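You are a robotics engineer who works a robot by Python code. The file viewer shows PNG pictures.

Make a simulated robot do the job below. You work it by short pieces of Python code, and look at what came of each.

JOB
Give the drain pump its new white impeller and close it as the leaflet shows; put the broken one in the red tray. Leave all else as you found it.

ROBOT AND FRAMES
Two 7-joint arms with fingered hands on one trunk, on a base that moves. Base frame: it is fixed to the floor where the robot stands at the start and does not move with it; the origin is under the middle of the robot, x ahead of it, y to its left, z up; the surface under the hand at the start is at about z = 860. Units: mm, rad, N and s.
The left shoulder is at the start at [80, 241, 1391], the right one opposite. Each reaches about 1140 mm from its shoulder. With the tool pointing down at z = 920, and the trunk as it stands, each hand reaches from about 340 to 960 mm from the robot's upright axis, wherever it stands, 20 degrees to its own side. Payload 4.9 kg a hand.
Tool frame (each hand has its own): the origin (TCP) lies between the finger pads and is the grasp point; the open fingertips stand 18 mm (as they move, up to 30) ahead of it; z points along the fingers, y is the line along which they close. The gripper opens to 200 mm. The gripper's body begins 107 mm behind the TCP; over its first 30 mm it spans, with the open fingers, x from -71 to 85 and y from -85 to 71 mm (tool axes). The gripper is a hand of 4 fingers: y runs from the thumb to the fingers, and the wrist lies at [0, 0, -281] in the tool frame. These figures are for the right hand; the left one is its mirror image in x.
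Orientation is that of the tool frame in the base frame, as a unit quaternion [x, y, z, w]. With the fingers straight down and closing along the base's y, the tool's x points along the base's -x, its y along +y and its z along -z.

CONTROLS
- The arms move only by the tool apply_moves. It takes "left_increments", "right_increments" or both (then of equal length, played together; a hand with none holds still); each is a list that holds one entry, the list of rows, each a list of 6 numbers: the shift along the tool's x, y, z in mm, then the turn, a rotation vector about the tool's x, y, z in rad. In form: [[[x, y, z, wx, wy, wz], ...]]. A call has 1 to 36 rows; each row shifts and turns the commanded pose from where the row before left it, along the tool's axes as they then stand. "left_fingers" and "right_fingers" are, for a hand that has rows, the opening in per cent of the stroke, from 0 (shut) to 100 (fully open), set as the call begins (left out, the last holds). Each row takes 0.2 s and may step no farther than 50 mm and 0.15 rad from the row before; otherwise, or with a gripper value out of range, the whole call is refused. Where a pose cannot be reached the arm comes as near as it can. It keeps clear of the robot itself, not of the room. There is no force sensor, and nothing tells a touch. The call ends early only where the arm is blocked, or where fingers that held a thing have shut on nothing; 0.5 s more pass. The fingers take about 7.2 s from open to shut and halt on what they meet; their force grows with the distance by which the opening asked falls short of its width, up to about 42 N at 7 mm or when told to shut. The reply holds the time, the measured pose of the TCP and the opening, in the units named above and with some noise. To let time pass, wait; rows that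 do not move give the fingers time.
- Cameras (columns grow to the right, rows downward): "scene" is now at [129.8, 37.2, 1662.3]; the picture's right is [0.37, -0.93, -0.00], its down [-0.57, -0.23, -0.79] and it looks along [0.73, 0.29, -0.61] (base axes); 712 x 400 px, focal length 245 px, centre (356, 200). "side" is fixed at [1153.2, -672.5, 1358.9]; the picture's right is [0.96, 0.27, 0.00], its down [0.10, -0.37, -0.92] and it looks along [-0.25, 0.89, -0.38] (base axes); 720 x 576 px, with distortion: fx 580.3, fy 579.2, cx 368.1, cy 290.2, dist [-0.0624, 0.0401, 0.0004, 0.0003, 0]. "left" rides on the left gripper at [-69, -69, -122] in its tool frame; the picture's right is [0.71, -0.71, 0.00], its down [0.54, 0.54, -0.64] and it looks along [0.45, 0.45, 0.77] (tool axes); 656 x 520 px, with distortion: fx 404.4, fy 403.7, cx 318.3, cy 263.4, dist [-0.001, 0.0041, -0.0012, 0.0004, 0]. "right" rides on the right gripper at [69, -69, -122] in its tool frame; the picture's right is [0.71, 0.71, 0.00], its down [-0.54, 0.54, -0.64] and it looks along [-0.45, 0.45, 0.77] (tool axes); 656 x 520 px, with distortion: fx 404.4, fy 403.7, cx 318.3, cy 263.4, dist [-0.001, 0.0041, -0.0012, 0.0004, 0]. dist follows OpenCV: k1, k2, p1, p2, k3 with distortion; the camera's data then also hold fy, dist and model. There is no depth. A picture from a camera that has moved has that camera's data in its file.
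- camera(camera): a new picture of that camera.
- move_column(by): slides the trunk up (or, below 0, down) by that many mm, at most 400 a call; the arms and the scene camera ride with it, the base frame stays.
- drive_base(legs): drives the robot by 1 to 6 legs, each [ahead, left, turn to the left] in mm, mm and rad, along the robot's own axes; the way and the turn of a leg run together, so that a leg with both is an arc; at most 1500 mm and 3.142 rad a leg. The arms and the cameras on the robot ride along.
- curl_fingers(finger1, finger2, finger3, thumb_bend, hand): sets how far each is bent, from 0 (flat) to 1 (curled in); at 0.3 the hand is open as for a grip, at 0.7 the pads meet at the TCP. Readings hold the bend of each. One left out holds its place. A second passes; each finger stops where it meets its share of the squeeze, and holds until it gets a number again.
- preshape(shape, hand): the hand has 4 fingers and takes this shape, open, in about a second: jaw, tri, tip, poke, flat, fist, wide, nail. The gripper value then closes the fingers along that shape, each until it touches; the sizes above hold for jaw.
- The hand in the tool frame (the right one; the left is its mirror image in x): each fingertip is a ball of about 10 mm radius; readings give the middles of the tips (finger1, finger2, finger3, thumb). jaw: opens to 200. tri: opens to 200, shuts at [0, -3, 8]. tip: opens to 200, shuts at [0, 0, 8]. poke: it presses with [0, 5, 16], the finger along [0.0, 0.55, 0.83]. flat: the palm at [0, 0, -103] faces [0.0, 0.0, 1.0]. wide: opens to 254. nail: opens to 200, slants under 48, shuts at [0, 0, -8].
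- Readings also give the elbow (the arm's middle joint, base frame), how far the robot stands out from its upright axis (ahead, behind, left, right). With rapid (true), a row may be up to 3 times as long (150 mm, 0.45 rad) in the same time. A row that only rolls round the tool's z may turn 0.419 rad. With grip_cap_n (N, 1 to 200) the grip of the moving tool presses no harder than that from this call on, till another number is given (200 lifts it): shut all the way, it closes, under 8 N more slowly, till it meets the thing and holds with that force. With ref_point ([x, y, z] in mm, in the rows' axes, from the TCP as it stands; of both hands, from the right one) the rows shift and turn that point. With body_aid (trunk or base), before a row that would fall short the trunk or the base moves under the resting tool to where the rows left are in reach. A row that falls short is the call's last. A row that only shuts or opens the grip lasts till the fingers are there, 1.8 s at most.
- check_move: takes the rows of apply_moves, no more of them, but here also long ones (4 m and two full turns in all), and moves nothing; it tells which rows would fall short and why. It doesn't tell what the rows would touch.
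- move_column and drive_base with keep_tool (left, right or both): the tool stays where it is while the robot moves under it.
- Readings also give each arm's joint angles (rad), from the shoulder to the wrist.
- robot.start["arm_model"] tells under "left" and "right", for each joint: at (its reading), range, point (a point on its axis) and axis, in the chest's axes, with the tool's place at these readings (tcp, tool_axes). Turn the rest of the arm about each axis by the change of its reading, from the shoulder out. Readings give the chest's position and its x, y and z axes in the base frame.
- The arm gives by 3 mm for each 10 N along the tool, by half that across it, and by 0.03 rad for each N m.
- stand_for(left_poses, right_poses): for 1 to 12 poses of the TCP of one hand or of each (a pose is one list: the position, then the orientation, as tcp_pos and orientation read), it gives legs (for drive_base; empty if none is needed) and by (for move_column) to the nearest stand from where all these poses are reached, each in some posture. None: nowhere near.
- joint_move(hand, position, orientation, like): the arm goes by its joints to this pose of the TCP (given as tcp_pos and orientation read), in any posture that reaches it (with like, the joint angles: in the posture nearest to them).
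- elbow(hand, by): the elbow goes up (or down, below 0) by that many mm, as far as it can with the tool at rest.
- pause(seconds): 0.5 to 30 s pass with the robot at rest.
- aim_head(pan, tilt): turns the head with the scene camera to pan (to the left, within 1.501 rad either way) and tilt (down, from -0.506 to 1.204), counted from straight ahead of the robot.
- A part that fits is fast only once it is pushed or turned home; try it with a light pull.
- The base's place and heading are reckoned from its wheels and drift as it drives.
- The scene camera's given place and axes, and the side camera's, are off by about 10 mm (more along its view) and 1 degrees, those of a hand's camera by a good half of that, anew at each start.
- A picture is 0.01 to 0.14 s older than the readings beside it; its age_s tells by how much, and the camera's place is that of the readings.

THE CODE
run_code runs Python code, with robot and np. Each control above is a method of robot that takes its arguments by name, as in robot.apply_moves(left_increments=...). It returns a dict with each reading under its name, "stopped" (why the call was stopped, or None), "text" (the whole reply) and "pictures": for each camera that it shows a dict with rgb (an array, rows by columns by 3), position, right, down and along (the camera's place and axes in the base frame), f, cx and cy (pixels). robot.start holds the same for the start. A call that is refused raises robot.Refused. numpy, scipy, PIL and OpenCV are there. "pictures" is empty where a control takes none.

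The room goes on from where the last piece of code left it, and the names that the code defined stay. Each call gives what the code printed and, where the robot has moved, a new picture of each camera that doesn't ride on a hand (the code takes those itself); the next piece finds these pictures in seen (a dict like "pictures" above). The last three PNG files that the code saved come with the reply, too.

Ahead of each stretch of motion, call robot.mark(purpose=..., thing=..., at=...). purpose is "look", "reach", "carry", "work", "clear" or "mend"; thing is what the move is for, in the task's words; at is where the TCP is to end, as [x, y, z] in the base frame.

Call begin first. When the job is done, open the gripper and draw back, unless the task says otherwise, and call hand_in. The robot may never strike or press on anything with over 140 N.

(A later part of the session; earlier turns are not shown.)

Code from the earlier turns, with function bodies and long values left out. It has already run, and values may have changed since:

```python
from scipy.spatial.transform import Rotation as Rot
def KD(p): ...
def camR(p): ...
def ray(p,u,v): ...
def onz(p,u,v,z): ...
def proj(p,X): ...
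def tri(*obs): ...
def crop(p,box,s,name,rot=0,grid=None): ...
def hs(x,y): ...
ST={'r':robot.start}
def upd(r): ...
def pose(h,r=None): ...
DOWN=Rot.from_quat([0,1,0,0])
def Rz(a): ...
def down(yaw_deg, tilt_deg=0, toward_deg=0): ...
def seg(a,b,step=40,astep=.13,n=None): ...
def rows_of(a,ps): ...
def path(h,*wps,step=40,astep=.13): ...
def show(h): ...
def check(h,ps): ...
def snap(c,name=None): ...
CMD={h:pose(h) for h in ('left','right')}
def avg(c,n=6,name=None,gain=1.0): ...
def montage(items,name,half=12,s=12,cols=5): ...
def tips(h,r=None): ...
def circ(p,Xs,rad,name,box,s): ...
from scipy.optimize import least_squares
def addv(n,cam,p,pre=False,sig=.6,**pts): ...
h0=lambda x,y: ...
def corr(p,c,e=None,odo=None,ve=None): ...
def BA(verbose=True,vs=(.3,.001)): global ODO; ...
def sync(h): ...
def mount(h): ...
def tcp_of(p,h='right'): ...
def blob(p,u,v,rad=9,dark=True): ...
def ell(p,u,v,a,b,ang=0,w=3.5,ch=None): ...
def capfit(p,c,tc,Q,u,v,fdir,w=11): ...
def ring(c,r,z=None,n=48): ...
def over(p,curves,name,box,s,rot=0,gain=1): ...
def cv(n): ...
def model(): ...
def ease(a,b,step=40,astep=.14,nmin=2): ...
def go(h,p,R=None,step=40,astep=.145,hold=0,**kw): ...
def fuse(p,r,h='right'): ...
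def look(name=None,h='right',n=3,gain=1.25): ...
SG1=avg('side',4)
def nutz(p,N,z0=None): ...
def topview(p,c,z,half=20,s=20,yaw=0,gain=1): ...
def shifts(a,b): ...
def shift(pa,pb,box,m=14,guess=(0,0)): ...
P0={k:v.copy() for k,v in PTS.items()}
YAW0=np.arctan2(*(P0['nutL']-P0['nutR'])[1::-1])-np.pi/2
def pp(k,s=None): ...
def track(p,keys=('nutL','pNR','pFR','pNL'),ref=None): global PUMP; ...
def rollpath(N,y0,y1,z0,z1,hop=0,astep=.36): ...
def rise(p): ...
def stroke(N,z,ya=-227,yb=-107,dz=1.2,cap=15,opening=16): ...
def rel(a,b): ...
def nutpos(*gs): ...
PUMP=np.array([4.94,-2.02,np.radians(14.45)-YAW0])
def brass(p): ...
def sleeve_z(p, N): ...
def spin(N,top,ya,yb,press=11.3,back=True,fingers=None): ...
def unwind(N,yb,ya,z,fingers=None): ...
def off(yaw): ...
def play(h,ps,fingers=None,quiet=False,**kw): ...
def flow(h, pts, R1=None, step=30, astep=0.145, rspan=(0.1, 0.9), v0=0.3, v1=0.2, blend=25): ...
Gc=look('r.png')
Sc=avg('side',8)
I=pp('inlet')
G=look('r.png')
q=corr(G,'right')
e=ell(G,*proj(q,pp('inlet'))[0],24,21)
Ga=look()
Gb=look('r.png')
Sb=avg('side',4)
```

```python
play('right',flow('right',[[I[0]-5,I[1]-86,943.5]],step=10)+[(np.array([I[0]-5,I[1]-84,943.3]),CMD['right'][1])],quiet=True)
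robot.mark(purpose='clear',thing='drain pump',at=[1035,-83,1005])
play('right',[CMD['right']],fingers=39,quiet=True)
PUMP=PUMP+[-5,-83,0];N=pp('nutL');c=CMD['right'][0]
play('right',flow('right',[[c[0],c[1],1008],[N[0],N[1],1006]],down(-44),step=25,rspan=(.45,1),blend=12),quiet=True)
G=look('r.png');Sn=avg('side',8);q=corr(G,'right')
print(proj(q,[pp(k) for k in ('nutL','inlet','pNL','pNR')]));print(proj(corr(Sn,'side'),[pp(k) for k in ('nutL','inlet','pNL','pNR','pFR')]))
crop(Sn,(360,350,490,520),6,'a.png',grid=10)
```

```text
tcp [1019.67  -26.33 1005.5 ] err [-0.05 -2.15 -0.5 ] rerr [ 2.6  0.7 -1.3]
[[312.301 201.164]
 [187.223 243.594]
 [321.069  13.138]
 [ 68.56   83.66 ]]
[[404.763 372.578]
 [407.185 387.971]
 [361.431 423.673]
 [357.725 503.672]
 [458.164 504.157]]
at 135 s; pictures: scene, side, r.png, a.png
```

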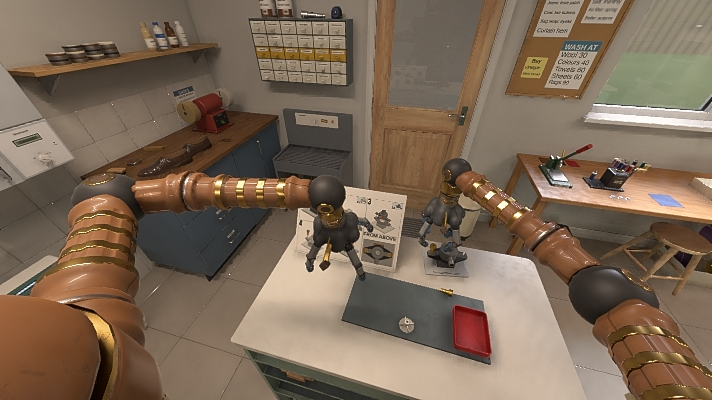

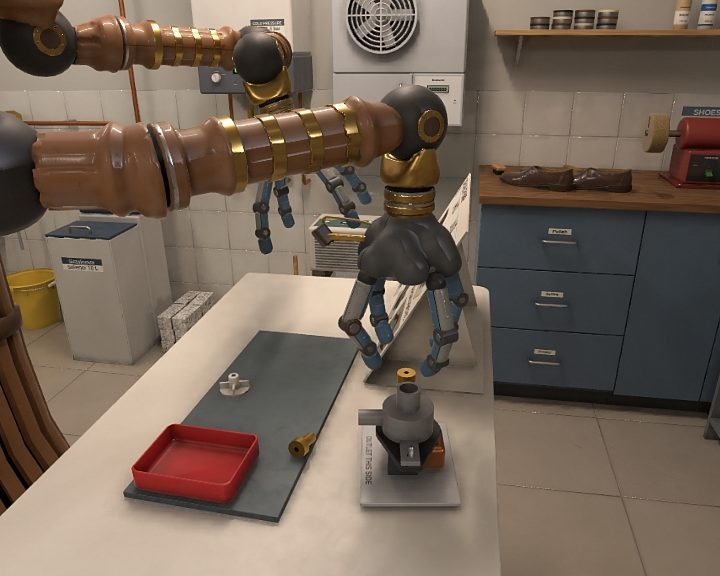

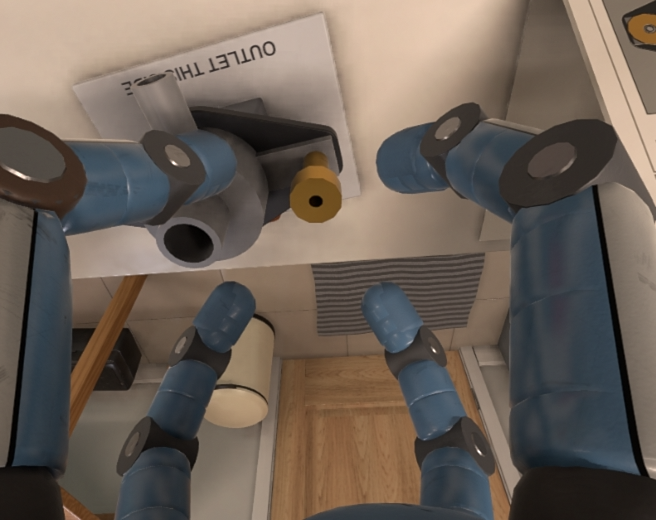

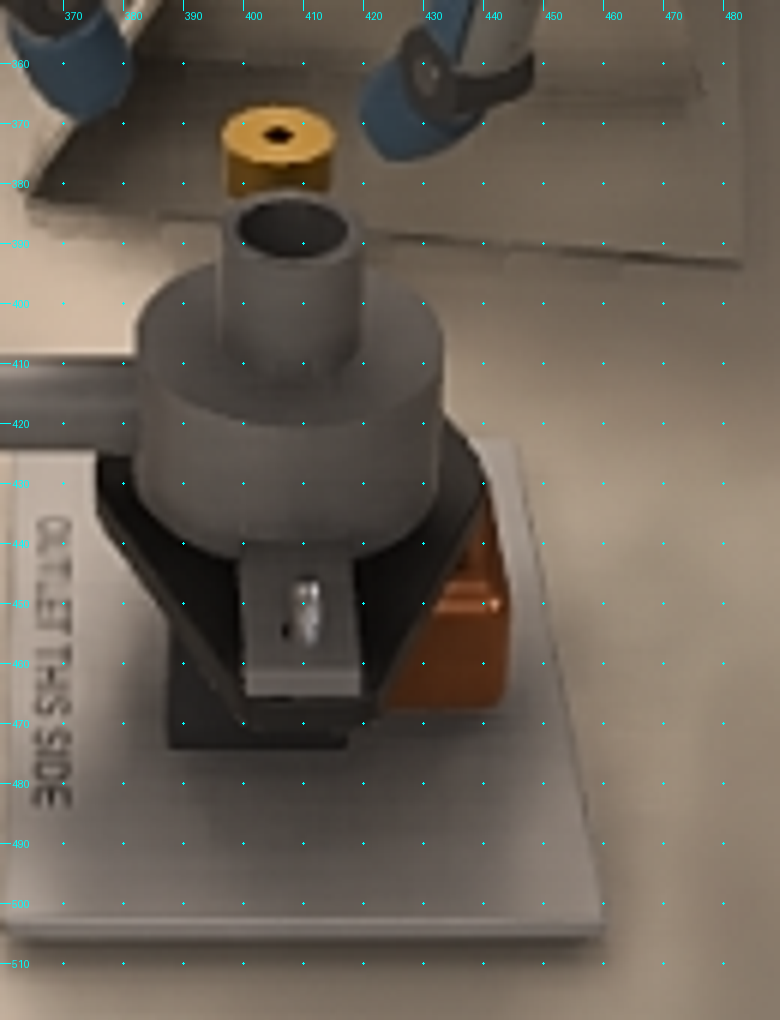

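```python
qs=corr(Sn,'side');b1=blob(Sn,405.8,371.9,3.6);b2=blob(G,316,201,11)
print(b1,b2,tri((qs,*b1),(q,*b2)),onz(qs,*b1,963.5),onz(q,*b2,963.6))
def fitpump(obs):
    global PUMP
    s=least_squares(lambda s:np.concatenate([(proj(c,pp(k,s))[0]-uv)/sg for c,k,uv,sg in obs]),PUMP,x_scale=[1,1,.01]);PUMP=s.x
    print('pump',PUMP[:2].round(2),'yaw',np.degrees(YAW0+PUMP[2]).round(2),s.fun.round(1))
fitpump([(qs,'nutL',b1,.3),(q,'nutL',b2,1.2),(qs,'pFR',(460.3,502.7),.6),(qs,'pNR',(360,502.3),.6),(q,'pNL',(324,13.5),1.5),(q,'pNR',(73,85),1.5)])
def setref(p):
    global REF
    qs=corr(p,'side');bx={}
    for k,(a,b) in dict(nutL=(4,3),pNR=(9,9),pFR=(9,9),pNL=(5,5),inlet=(11,6)).items():
        u,v=proj(qs,pp(k))[0].round().astype(int);bx[k]=(int(u-a),int(v-b),int(u+a+1),int(v+b+1))
    X=P0['nutR']*[1,1,0]+[0,0,915]+Rz(YAW0).apply([0,-12,0]);P0['earR']=X;u,v=proj(qs,pp('earR'))[0].round().astype(int);bx['earR']=(int(u-14),int(v-7),int(u+15),int(v+8))
    P0['text']=(P0['pNR']+P0['pNL'])/2+Rz(YAW0).apply([11,0,0]);u,v=proj(qs,pp('text'))[0].round().astype(int);bx['text']=(int(u-6),int(v-26),int(u+6),int(v+27))
    REF=(p,PUMP.copy(),bx)
def track(p,keys=('pNR','pFR','text','earR')):
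    global PUMP
    ref,s0,bx=REF;q=corr(p,'side');ob={}
    for k in keys:
        try:
            d,c=shift(ref,p,bx[k],5,proj(q,pp(k))[0]-proj(q,pp(k,s0))[0])
            if c>.8: ob[k]=d
        except Exception: pass
    last=PUMP.copy()
    f=lambda s:np.r_[np.concatenate([proj(q,pp(k,s))[0]-proj(q,pp(k,s0))[0]-d for k,d in ob.items()]),(s-last)*[.03,.03,3]]
    s=least_squares(f,PUMP,x_scale=[1,1,.01]);PUMP=s.x
    print('pump',PUMP[:2].round(2),'yaw',np.degrees(YAW0+PUMP[2]).round(2),list(ob),'res',np.abs(s.fun).max().round(2))
setref(Sn);N=pp('nutL');print(N)
CMD['right']=(CMD['right'][0]+[0,-1.3,-.3],CMD['right'][1])
robot.mark(purpose='reach',thing='left thumb nut',at=[float(N[0]),float(N[1]),970])
play('right',seg(CMD['right'],(np.array([N[0],N[1],998.]),down(-44)),n=7)+ease((np.array([N[0],N[1],998.]),down(-44)),(np.array([N[0],N[1],970.]),down(-44)),10),fingers=15.5)
G0=look('r.png');print(onz(corr(G0,'right'),*blob(G0,307,247,11),963.6))
```

```text
(np.float64(405.9), np.float64(372.08)) (np.float64(315.43), np.float64(200.82)) (array([1020.395,  -22.472,  963.11 ]), [0.6, 0.6]) [1020.877  -22.418  963.5  ] [1019.495  -22.729  963.6  ]
pump [  0.97 -83.05] yaw 15.24 [-1.1 -0.6  0.9  1.4 -0.8  0.2 -0.6  1.  -0.1  0.7 -0.2  1.3]
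[1020.392  -22.199  963.578]
right t 137.6 pos [1019.6  -22.3  971.7] err [-0.792 -0.101  1.7  ] rerr [ 0.001  0.002 -0.001] w 31.0 q [0.209, 1.248, -1.335, 1.049, 1.175, -1.599, -0.009]
tcp [1020.58  -22.26  971.49] err [ 0.19 -0.06  1.49] rerr [2.1 0.3 0.4]
[1020.864  -22.087  963.6  ]
at 138 s; pictures: scene, side, r.png
```

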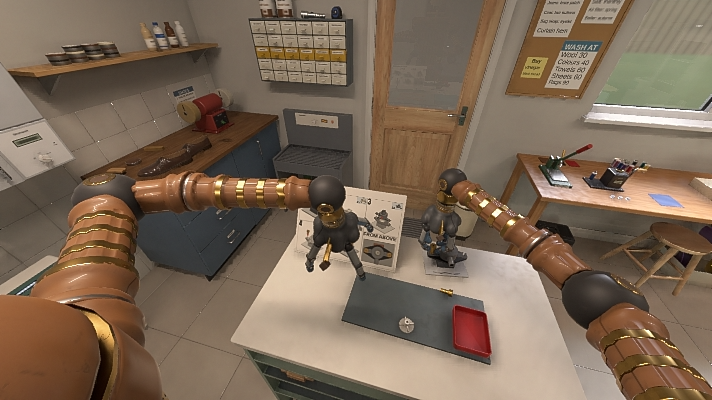

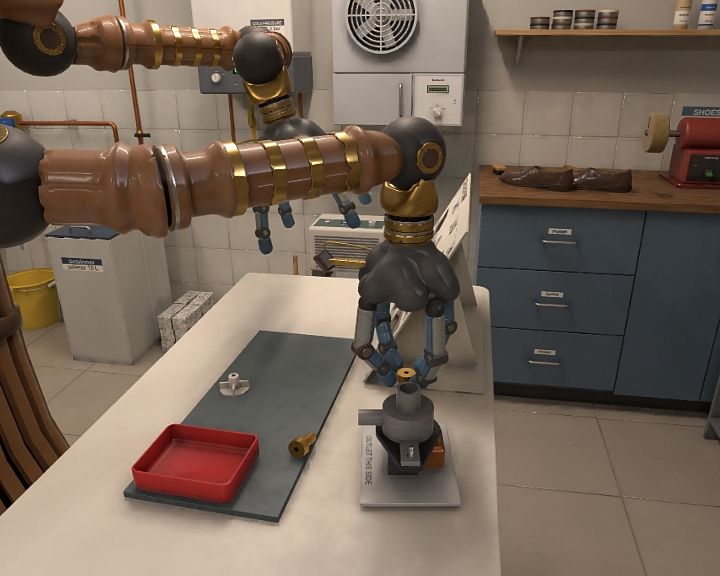

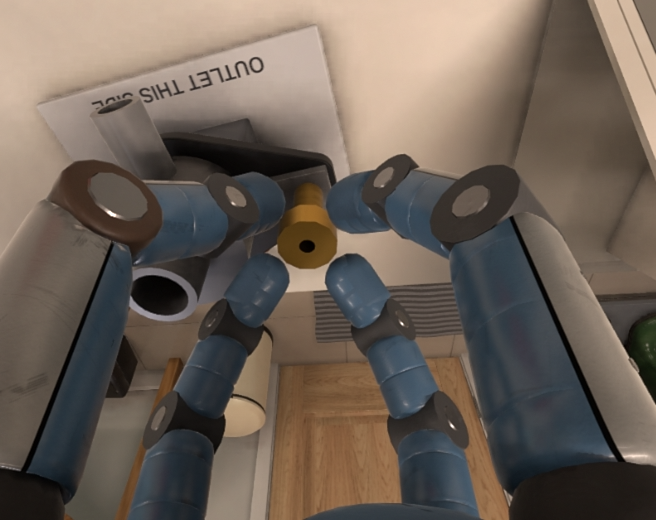

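```python
CMD['right']=(CMD['right'][0]+[0,0,1.3],CMD['right'][1])
robot.mark(purpose='work',thing='left thumb nut',at=[float(N[0]),float(N[1]),970])
A=(np.array([N[0]+.2,N[1],969.8]),down(-44))
play('right',[A],quiet=True)
play('right',[A],fingers=0,grip_cap_n=15)
Ga=look()
play('right',rollpath(N,-44,75,969.8,970.1,astep=.25))
Gb=look('r.png');print(ST['r']['right_fingertips']);Sb=avg('side',8);track(Sb)
montage([('0',G0,308,230),('a',Ga,308,230),('b',Gb,308,230)],'b.png',half=60,s=4,cols=3)
```

```text
right t 140.1 pos [1020.7  -21.8  969.3] err [ 0.108  0.399 -0.5  ] rerr [ 0.001  0.002 -0.001] w 19.4 q [0.209, 1.246, -1.335, 1.047, 1.173, -1.597, -0.01]
tcp [1020.69  -21.83  969.02] err [ 0.1   0.37 -0.78] rerr [ 0.7  1.2 -0.6]
right t 142.5 pos [1021.1  -21.6  969.6] err [ 0.708  0.599 -0.5  ] rerr [-0.004  0.005 -0.005] w 19.4 q [0.215, 1.321, -1.471, 1.04, 1.302, -1.529, -2.059]
tcp [1021.    -21.24  969.23] err [ 0.61  0.96 -0.87] rerr [-5.2  4.1 -2.9]
[[18.7, 0.3, 8.0], [0.1, 19.3, 8.3], [-18.5, 0.0, 7.6], [-0.8, -18.4, 7.3]]
pump [  0.8  -82.85] yaw 14.88 ['pNR', 'pFR', 'text', 'earR'] res 0.91
at 142 s; pictures: scene, side, r.png, b.png
```

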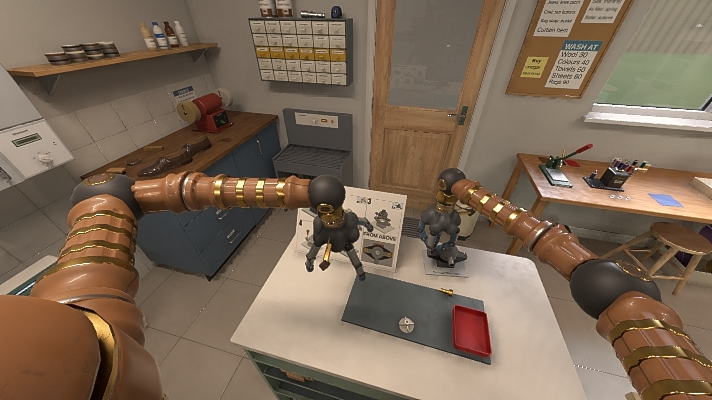

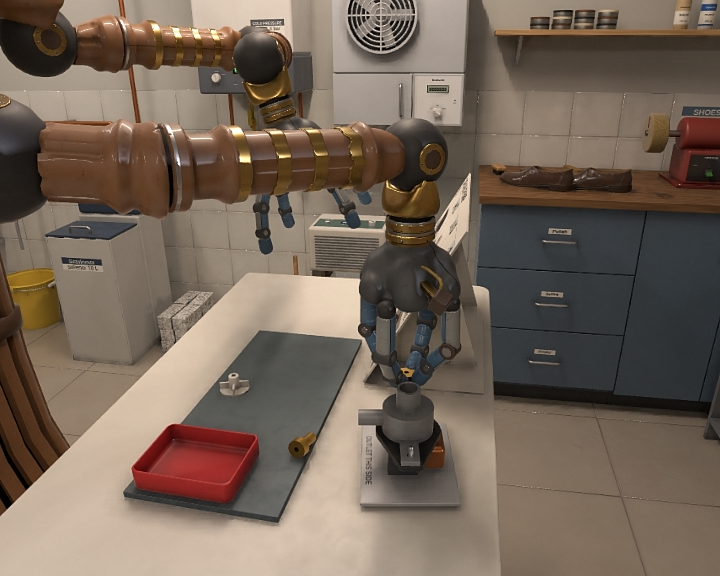

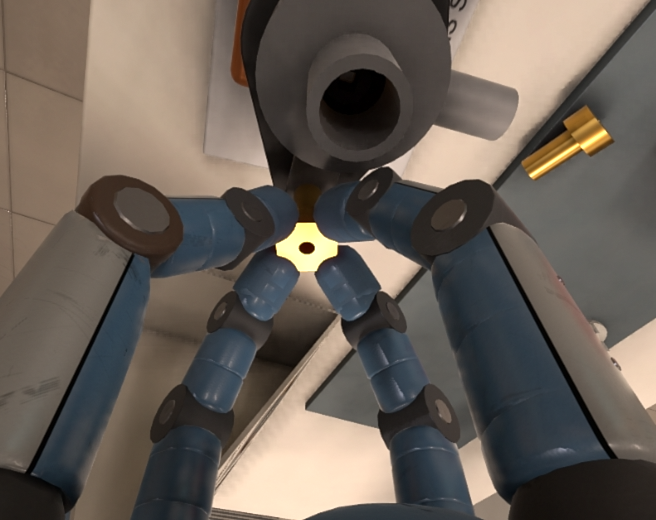

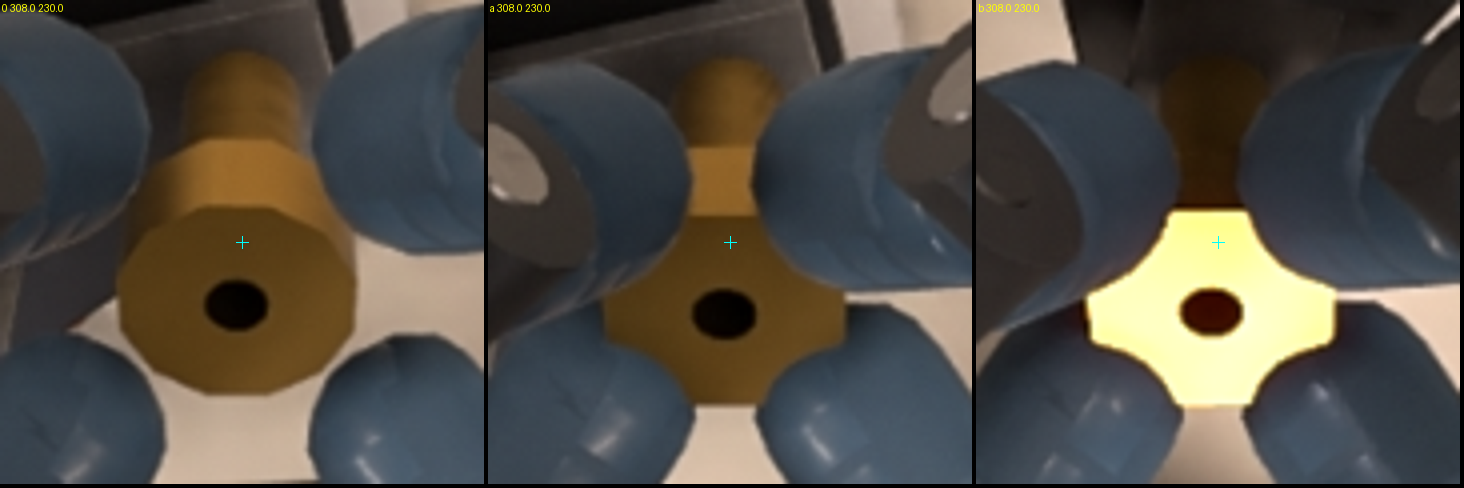

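```python
Glying=Gb
qs=corr(SG1,'side');f=np.array([np.cos(np.radians(11)),np.sin(np.radians(11)),0]);n=np.array([-f[1],f[0],0]);c0=np.array([1046.7,-54,967.3])
crop(SG1,(460,245,545,310),12,'a.png',grid=10)
for u,v in [(531,283),(516,297),(521,271),(519,264)]:
    o,d=ray(qs,u,v);X=o+d*((c0-o)@n)/(d@n);print((X-c0)@f,(X-c0)[2])
E=np.array([P0['leafBR']+(P0['leafTR']-P0['leafBR'])*t for t in np.linspace(0,1,11)])
print(np.c_[E[:,2],np.linalg.norm(E[:,:2]-N[:2],axis=1)].round())
over(corr(Gb,'right'),[E],'b.png',(0,0,656,520),2)
over(corr(G,'right'),[E[:5]],'c.png',(328,0,656,260),3)
```

```text
122.81113236238976 142.85327587900315
107.31692207006348 124.66989110710574
109.9362481449507 157.37773352176487
106.85208260029208 165.87206262773657
[[ 864.  148.]
 [ 890.  140.]
 [ 917.  134.]
 [ 943.  129.]
 [ 969.  125.]
 [ 995.  124.]
 [1021.  124.]
 [1047.  126.]
 [1073.  129.]
 [1099.  135.]
 [1125.  141.]]
at 142 s; pictures: a.png, b.png, c.png
```

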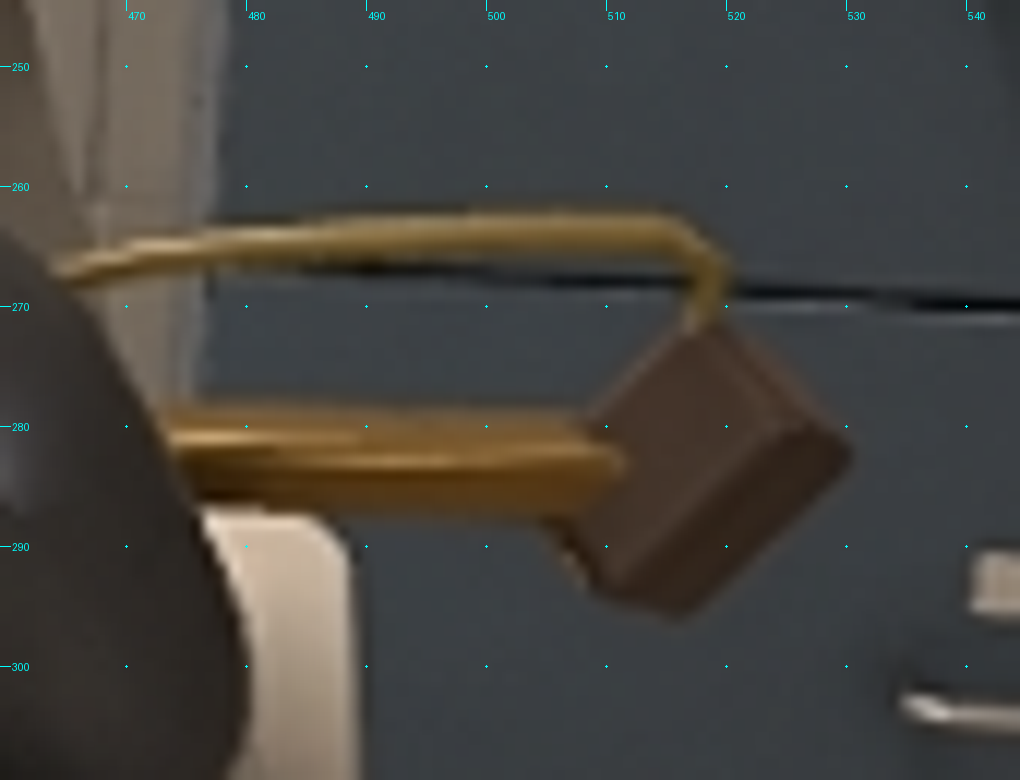

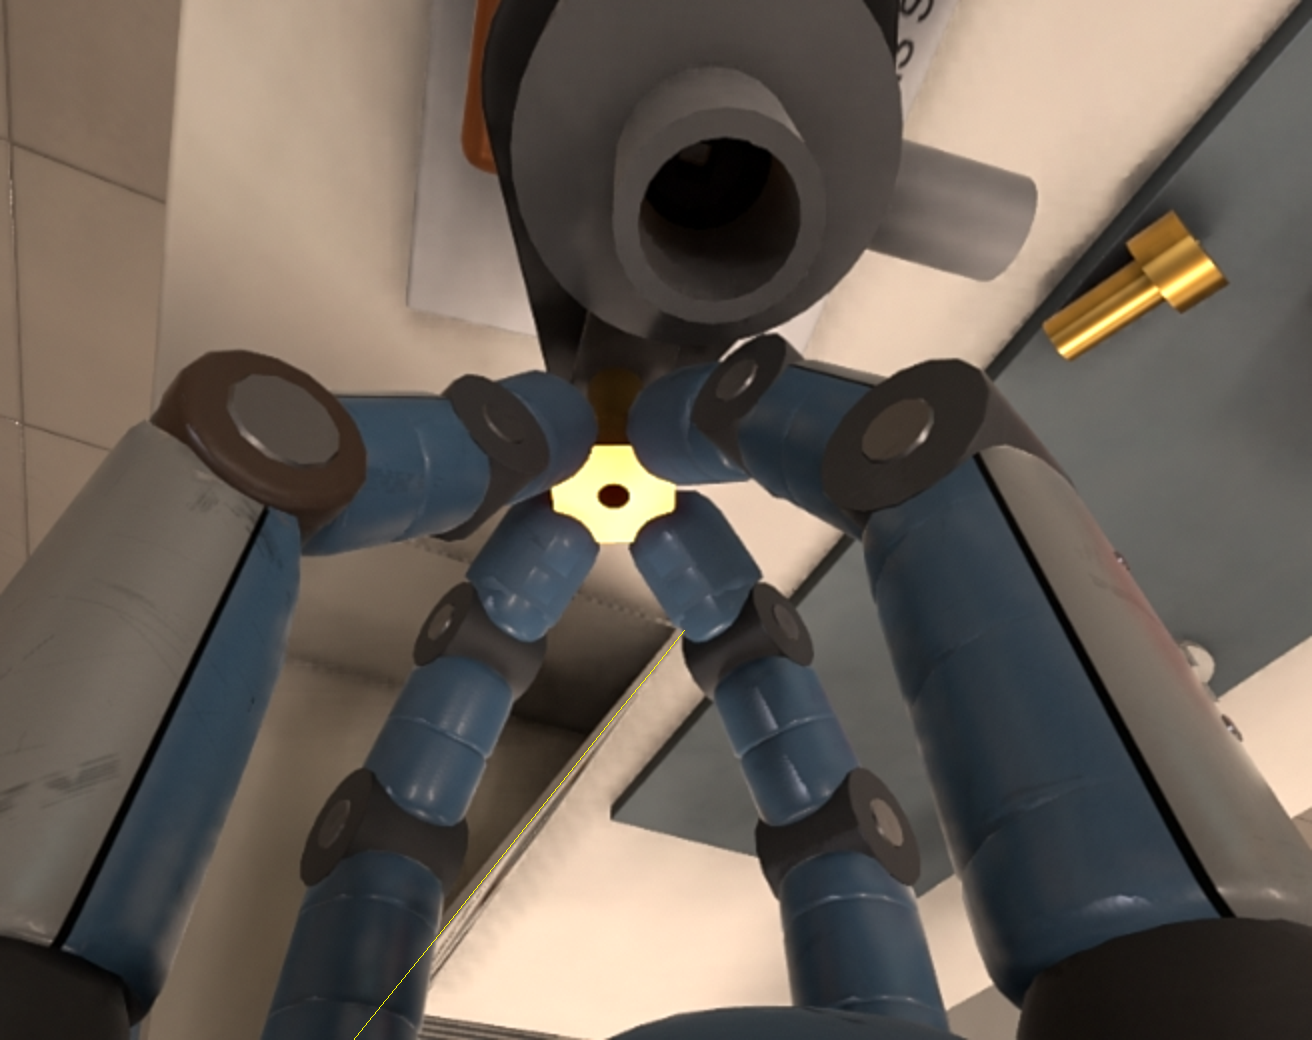

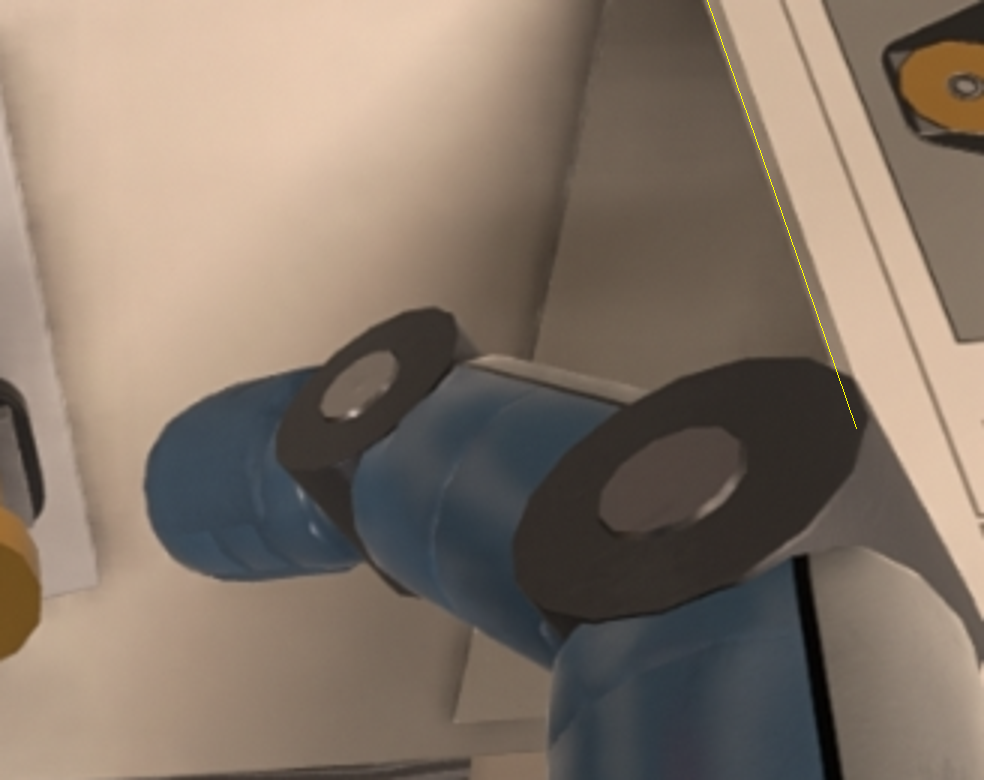

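```python
def lrise(p):
    q=corr(p,'side');ref,s0,bx=REF;g=proj(q,pp('nutL'))[0]-proj(q,pp('nutL',s0))[0]
    d,c=shift(ref,p,bx['nutL'],3,g+[0,-turnedL/360*.62]);return (d-g).round(2),c,round(float(g[1]-d[1])*1.6,2)
turnedL=119
N=pp('nutL')
play('right',[CMD['right']],fingers=15,quiet=True)
So=avg('side',8);track(So);print(lrise(So))
unwind(N,75,-212,986)
G1=look();So=avg('side',8);track(So);print(lrise(So));N=pp('nutL');print(N,onz(corr(G1,'right'),*blob(G1,307,224,11),963.9))
CMD['right']=(CMD['right'][0]+.6*(G1['tcp'][0]-CMD['right'][0]),CMD['right'][1])
play('right',[(np.array([N[0],N[1],z]),down(-212)) for z in (984.5,983,981.5)],fingers=7,quiet=True)
g=spin(N,963.9,-212,118,press=12.2,back=False);turnedL+=330
play('right',[(CMD['right'][0]+[0,0,9],CMD['right'][1])]+rollpath(N,118,-212,986,986,astep=.41),fingers=13)
G2=look('r.png');So=avg('side',8);track(So);print(turnedL,lrise(So))
montage([('1',G1,308,210),('g',g,308,220),('2',G2,308,210)],'b.png',half=50,s=5,cols=3)
```

```text
pump [  1.07 -83.12] yaw 14.82 ['pNR', 'pFR', 'text', 'earR'] res 0.53
(array([-0.31, -0.37]), 0.965, 0.59)
tcp [1021.16  -21.46  985.87] err [ 0.58  0.44 -0.13] rerr [ 3.1  6.6 -1.9]
pump [  1.25 -83.12] yaw 15.0 ['pNR', 'pFR', 'text', 'earR'] res 0.41
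(array([-0.35, -0.4 ]), 0.973, 0.65)
[1020.913  -22.204  963.578] [1020.765  -21.874  963.9  ]
tcp [1019.16  -20.95  980.11] err [-1.75  1.25  3.09] rerr [2.1 4.3 2.3]
[[10.2, 2.3, 3.3], [-0.6, 13.4, 6.6], [-12.9, 0.0, 6.0], [-0.6, -9.8, 3.8]]
right t 157.5 pos [1021.2  -22.9  985.4] err [ 0.287 -0.696 -0.6  ] rerr [ 0.003  0.003 -0.001] w 26.4 q [0.08, 1.051, -0.822, 1.051, 0.723, -1.836, 2.77]
tcp [1021.48  -21.92  985.63] err [ 0.57  0.28 -0.37] rerr [ 2.6  3.9 -1.2]
pump [  1.5  -82.82] yaw 14.77 ['pNR', 'pFR', 'text', 'earR'] res 0.48
449 (array([-0.35, -0.85]), 0.98, 1.36)
at 158 s; pictures: scene, side, r.png, b.png
```

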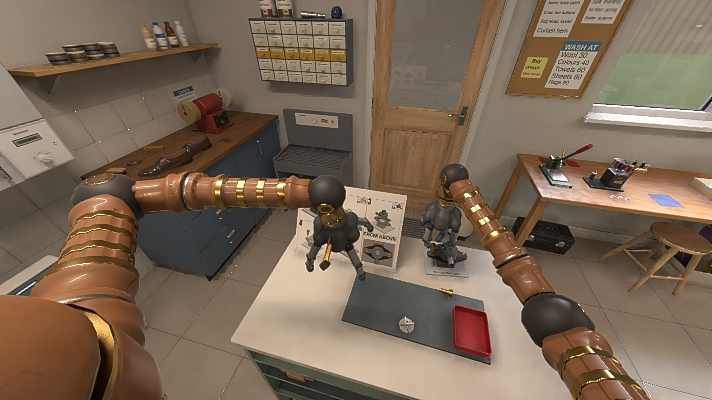

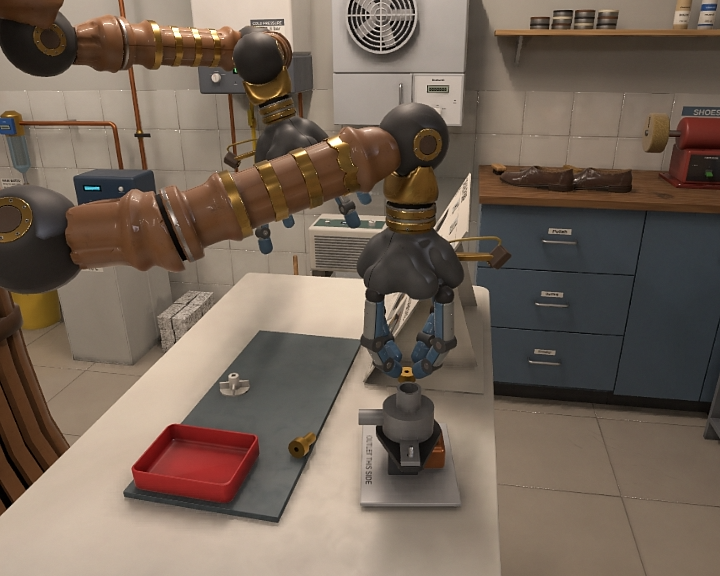

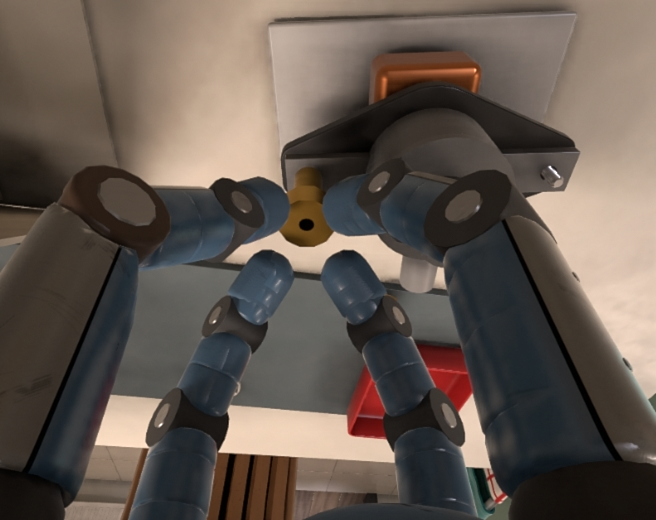

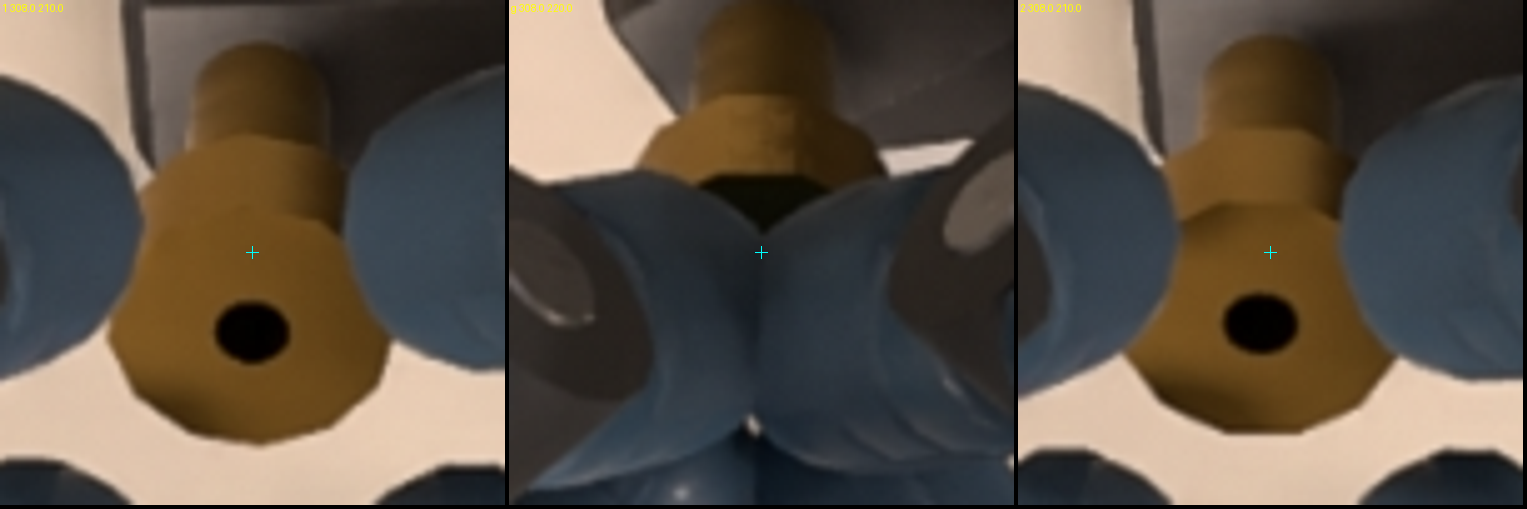

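```python
up=1.2
for k in range(3):
    N=pp('nutL');top=963.6+up;z0=CMD['right'][0][2]
    play('right',[(np.array([N[0],N[1],z]),down(-212)) for z in (top+19.5,top+17.5,top+15,top+13.3)]+rollpath(N,-212,118,top+13.3,top+14.2,astep=.38),fingers=7,quiet=True);turnedL+=330
    g=look();print(ST['r']['right_fingertips'])
    yb=-212 if k<2 else -44
    play('right',[(CMD['right'][0]+[0,0,8],CMD['right'][1])]+rollpath(N,118,yb,top+23,top+23,astep=.41),fingers=13 if k<2 else 15.5,quiet=True)
    G2=look('r.png');So=avg('side',8);track(So);lr=lrise(So);print(turnedL,lr)
    up+=.85
crop(So,(360,340,460,480),7,'a.png',grid=10)
```

```text
tcp [1020.61  -21.21  981.5 ] err [-0.78  0.63  2.5 ] rerr [-0.1 -2.1 -1.9]
[[16.5, 1.8, 8.1], [0.0, 15.8, 8.4], [-17.5, 0.7, 7.8], [0.7, -17.0, 7.4]]
tcp [1020.44  -21.19  987.99] err [-0.95  0.66  0.19] rerr [ 1.   6.6 -7.4]
pump [  1.47 -82.81] yaw 14.79 ['pNR', 'pFR', 'text', 'earR'] res 0.47
779 (array([-0.42, -1.41]), 0.962, 2.26)
tcp [1020.8   -21.87  982.31] err [-0.55 -0.04  2.46] rerr [-6.3  4.5  3.7]
[[17.0, -0.1, 8.4], [-0.4, 17.9, 7.9], [-17.6, -0.8, 8.3], [-0.1, -17.8, 7.9]]
tcp [1020.96  -22.59  989.57] err [-0.38 -0.76  0.92] rerr [0.7 3.7 0.8]
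pump [  1.51 -82.82] yaw 14.76 ['pNR', 'pFR', 'text', 'earR'] res 0.49
1109 (array([-0.41, -1.68]), 0.972, 2.69)
STOPPED: stopped in row 13 (right hand): the held thing left the tool; the commanded pose is now the measured one
right t 178.7 pos [1021.5  -21.8  983.7] err [-0.077 -0.012  0.674] rerr [-0.     0.001  0.001] w 14.6 q [0.164, 1.15, -1.094, 1.051, 0.963, -1.724, 0.086]
Traceback (most recent call last):
  File "code46", line 5, in <module>
    play('right',[(np.array([N[0],N[1],z]),down(-212)) for z in (top+19.5,top+17.5,top+15,top+13.3)]+rollpath(N,-212,118,top+13.3,top+14.2,astep=.38),fingers=7,quiet=True);turnedL+=330
    ~~~~^^^^^^^^^^^^^^^^^^^^^^^^^^^^^^^^^^^^^^^^^^^^^^^^^^^^^^^^^^^^^^^^^^^^^^^^^^^^^^^^^^^^^^^^^^^^^^^^^^^^^^^^^^^^^^^^^^^^^^^^^^^^^^^^^^^^^^^^^^^^^^^^^^^^^^^^^^^^^^^^^^^
  File "code35", line 10, in play
    CMD[h]=fuse(snap(h),r,h)['tcp']; show(h); raise RuntimeError('stopped')
                                              ^^^^^^^^^^^^^^^^^^^^^^^^^^^^^
RuntimeError: stopped
at 179 s; pictures: scene, side, r.png
```

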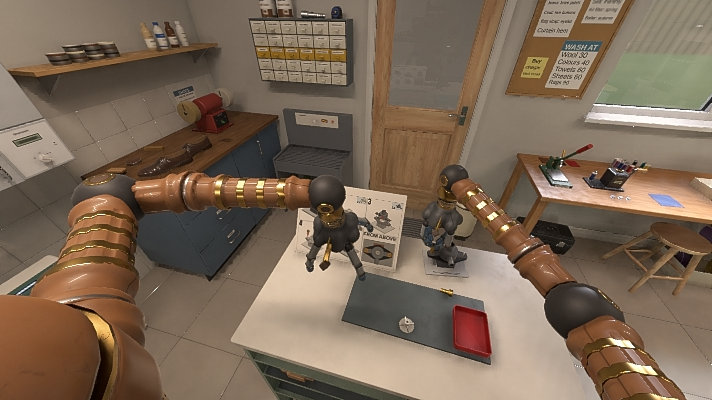

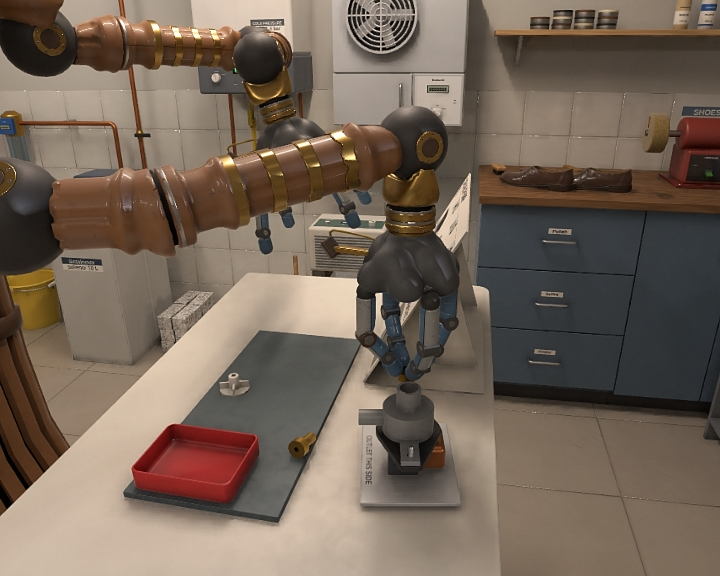

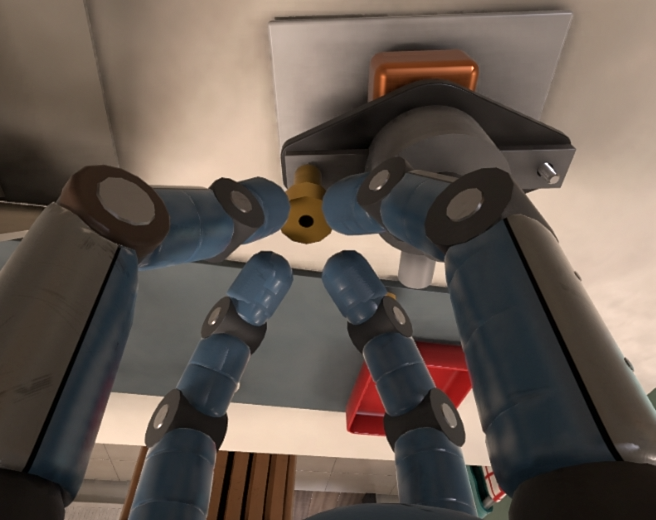

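```python
def yawof(h='right'):
    v=(CMD[h][1]*DOWN.inv()).apply([1,0,0]);y=np.degrees(np.arctan2(v[1],v[0]));return y-360 if y>128 else y
y=yawof();print(y);top=966.2
play('right',[(np.array([N[0],N[1],top+13]),down(y))]+rollpath(N,y,118,top+13,top+13.4,astep=.38),quiet=True)
g=look();print(ST['r']['right_fingertips'])
play('right',[(CMD['right'][0]+[0,0,8],CMD['right'][1])]+rollpath(N,118,-32,top+23,top+23,astep=.41),fingers=14,quiet=True)
G2=look('r.png');So=avg('side',8);track(So);turnedL=1150;print(lrise(So))
```

```text
-52.85362550059458
tcp [1021.93  -22.34  982.75] err [ 0.52 -0.49  3.15] rerr [ 2.1 -3.1  0.8]
[[17.0, 0.3, 7.9], [0.2, 15.9, 8.4], [-17.0, 0.5, 7.5], [-0.1, -17.0, 7.8]]
tcp [1021.16  -23.34  989.7 ] err [-0.25 -1.5   0.5 ] rerr [ 1.8  0.7 -7.3]
pump [  1.45 -82.81] yaw 14.85 ['pNR', 'pFR', 'text', 'earR'] res 0.48
(array([-0.21, -2.13]), 0.961, 3.41)
at 184 s; pictures: scene, side, r.png
```

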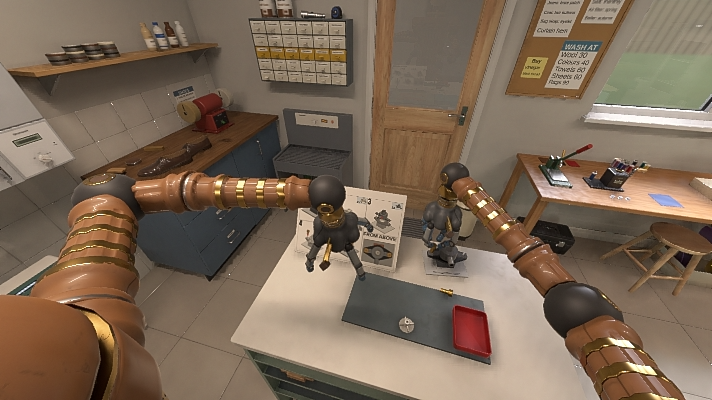

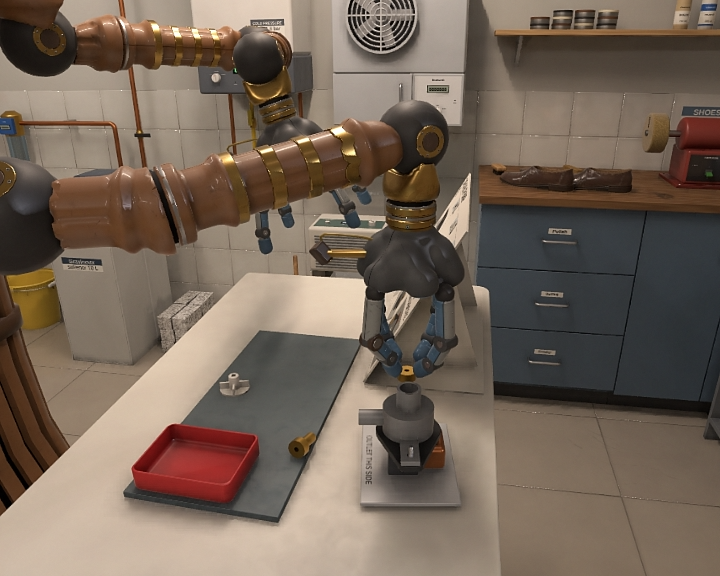

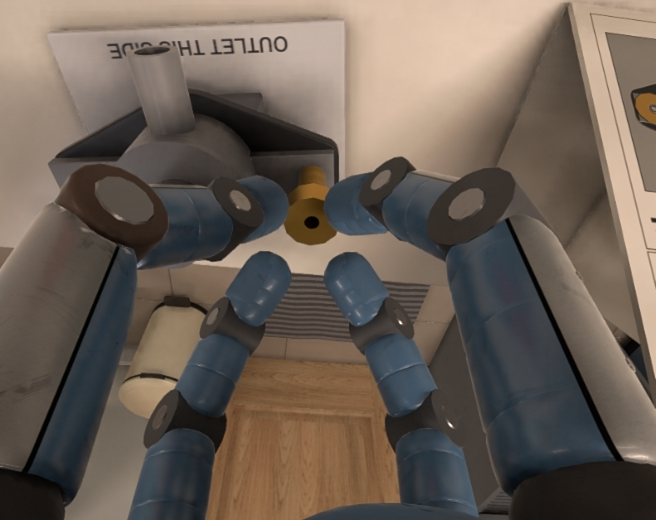

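```python
CMD['right']=(CMD['right'][0]+[0,-.9,.5],Rot.from_rotvec([.0015,0,-.003])*CMD['right'][1])
N=pp('nutL');z=969.6
play('right',ease(CMD['right'],(np.array([N[0],N[1],z]),down(-44)),6),fingers=15.5,quiet=True)
lastr=3.41
for k in range(3):
    if k:
        play('right',[(CMD['right'][0]-[0,0,1.2],CMD['right'][1])],fingers=15.5,quiet=True)
        N=pp('nutL');play('right',rollpath(N,75,-44,z,z,hop=9,astep=.41),quiet=True)
    play('right',[CMD['right']],fingers=0,grip_cap_n=12,quiet=True)
    Ga=look()
    play('right',rollpath(N,-44,75,z,z+1.7,astep=.33),quiet=True);turnedL+=119
    Gb=look('r.png');Sb=avg('side',8);track(Sb)
    nz=nutz(Sb,pp('nutL'),963.6+lastr+1);print(nz,blob(Ga,307,253,12),blob(Gb,307,253,12))
    if nz[2]-lastr>.85: break
    lastr+=.33
crop(Sb,(360,340,460,480),7,'a.png',grid=10)
montage([('a',Ga,308,230),('b',Gb,308,230)],'b.png',half=60,s=4,cols=3)
```

```text
tcp [1022.03  -22.69  968.73] err [ 0.75 -0.83 -0.87] rerr [-2.3 -0.2  3.6]
tcp [1022.55  -20.38  969.01] err [ 1.27  1.47 -2.29] rerr [0.1 3.8 1.1]
pump [  1.11 -82.72] yaw 14.74 ['pNR', 'pFR', 'text', 'earR'] res 0.57
[0.19 0.04 3.27] (np.float64(309.68), np.float64(251.1)) (np.float64(309.42), np.float64(251.81))
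tcp [1022.6   -23.02  970.26] err [ 1.57 -1.29  0.66] rerr [-1.1 -4.4 -0.2]
tcp [1021.41  -20.09  970.7 ] err [ 0.38  1.64 -0.6 ] rerr [-3.5 -6.1  2.7]
pump [  1.08 -82.72] yaw 14.71 ['pNR', 'pFR', 'text', 'earR'] res 0.67
[0.23 0.05 3.46] (np.float64(309.11), np.float64(249.66)) (np.float64(309.26), np.float64(250.62))
tcp [1020.6   -21.22  968.86] err [-0.44  0.51 -0.74] rerr [-5.1 -0.3  1.3]
tcp [1021.74  -21.01  973.31] err [0.7  0.72 2.01] rerr [-2.5 -3.3 -2.9]
pump [  1.32 -82.58] yaw 14.57 ['pNR', 'pFR', 'text', 'earR'] res 0.62
[0.27 0.05 8.16] (np.float64(306.76), np.float64(253.65)) (np.float64(307.05), np.float64(253.82))
at 201 s; pictures: scene, side, r.png, a.png, b.png
```

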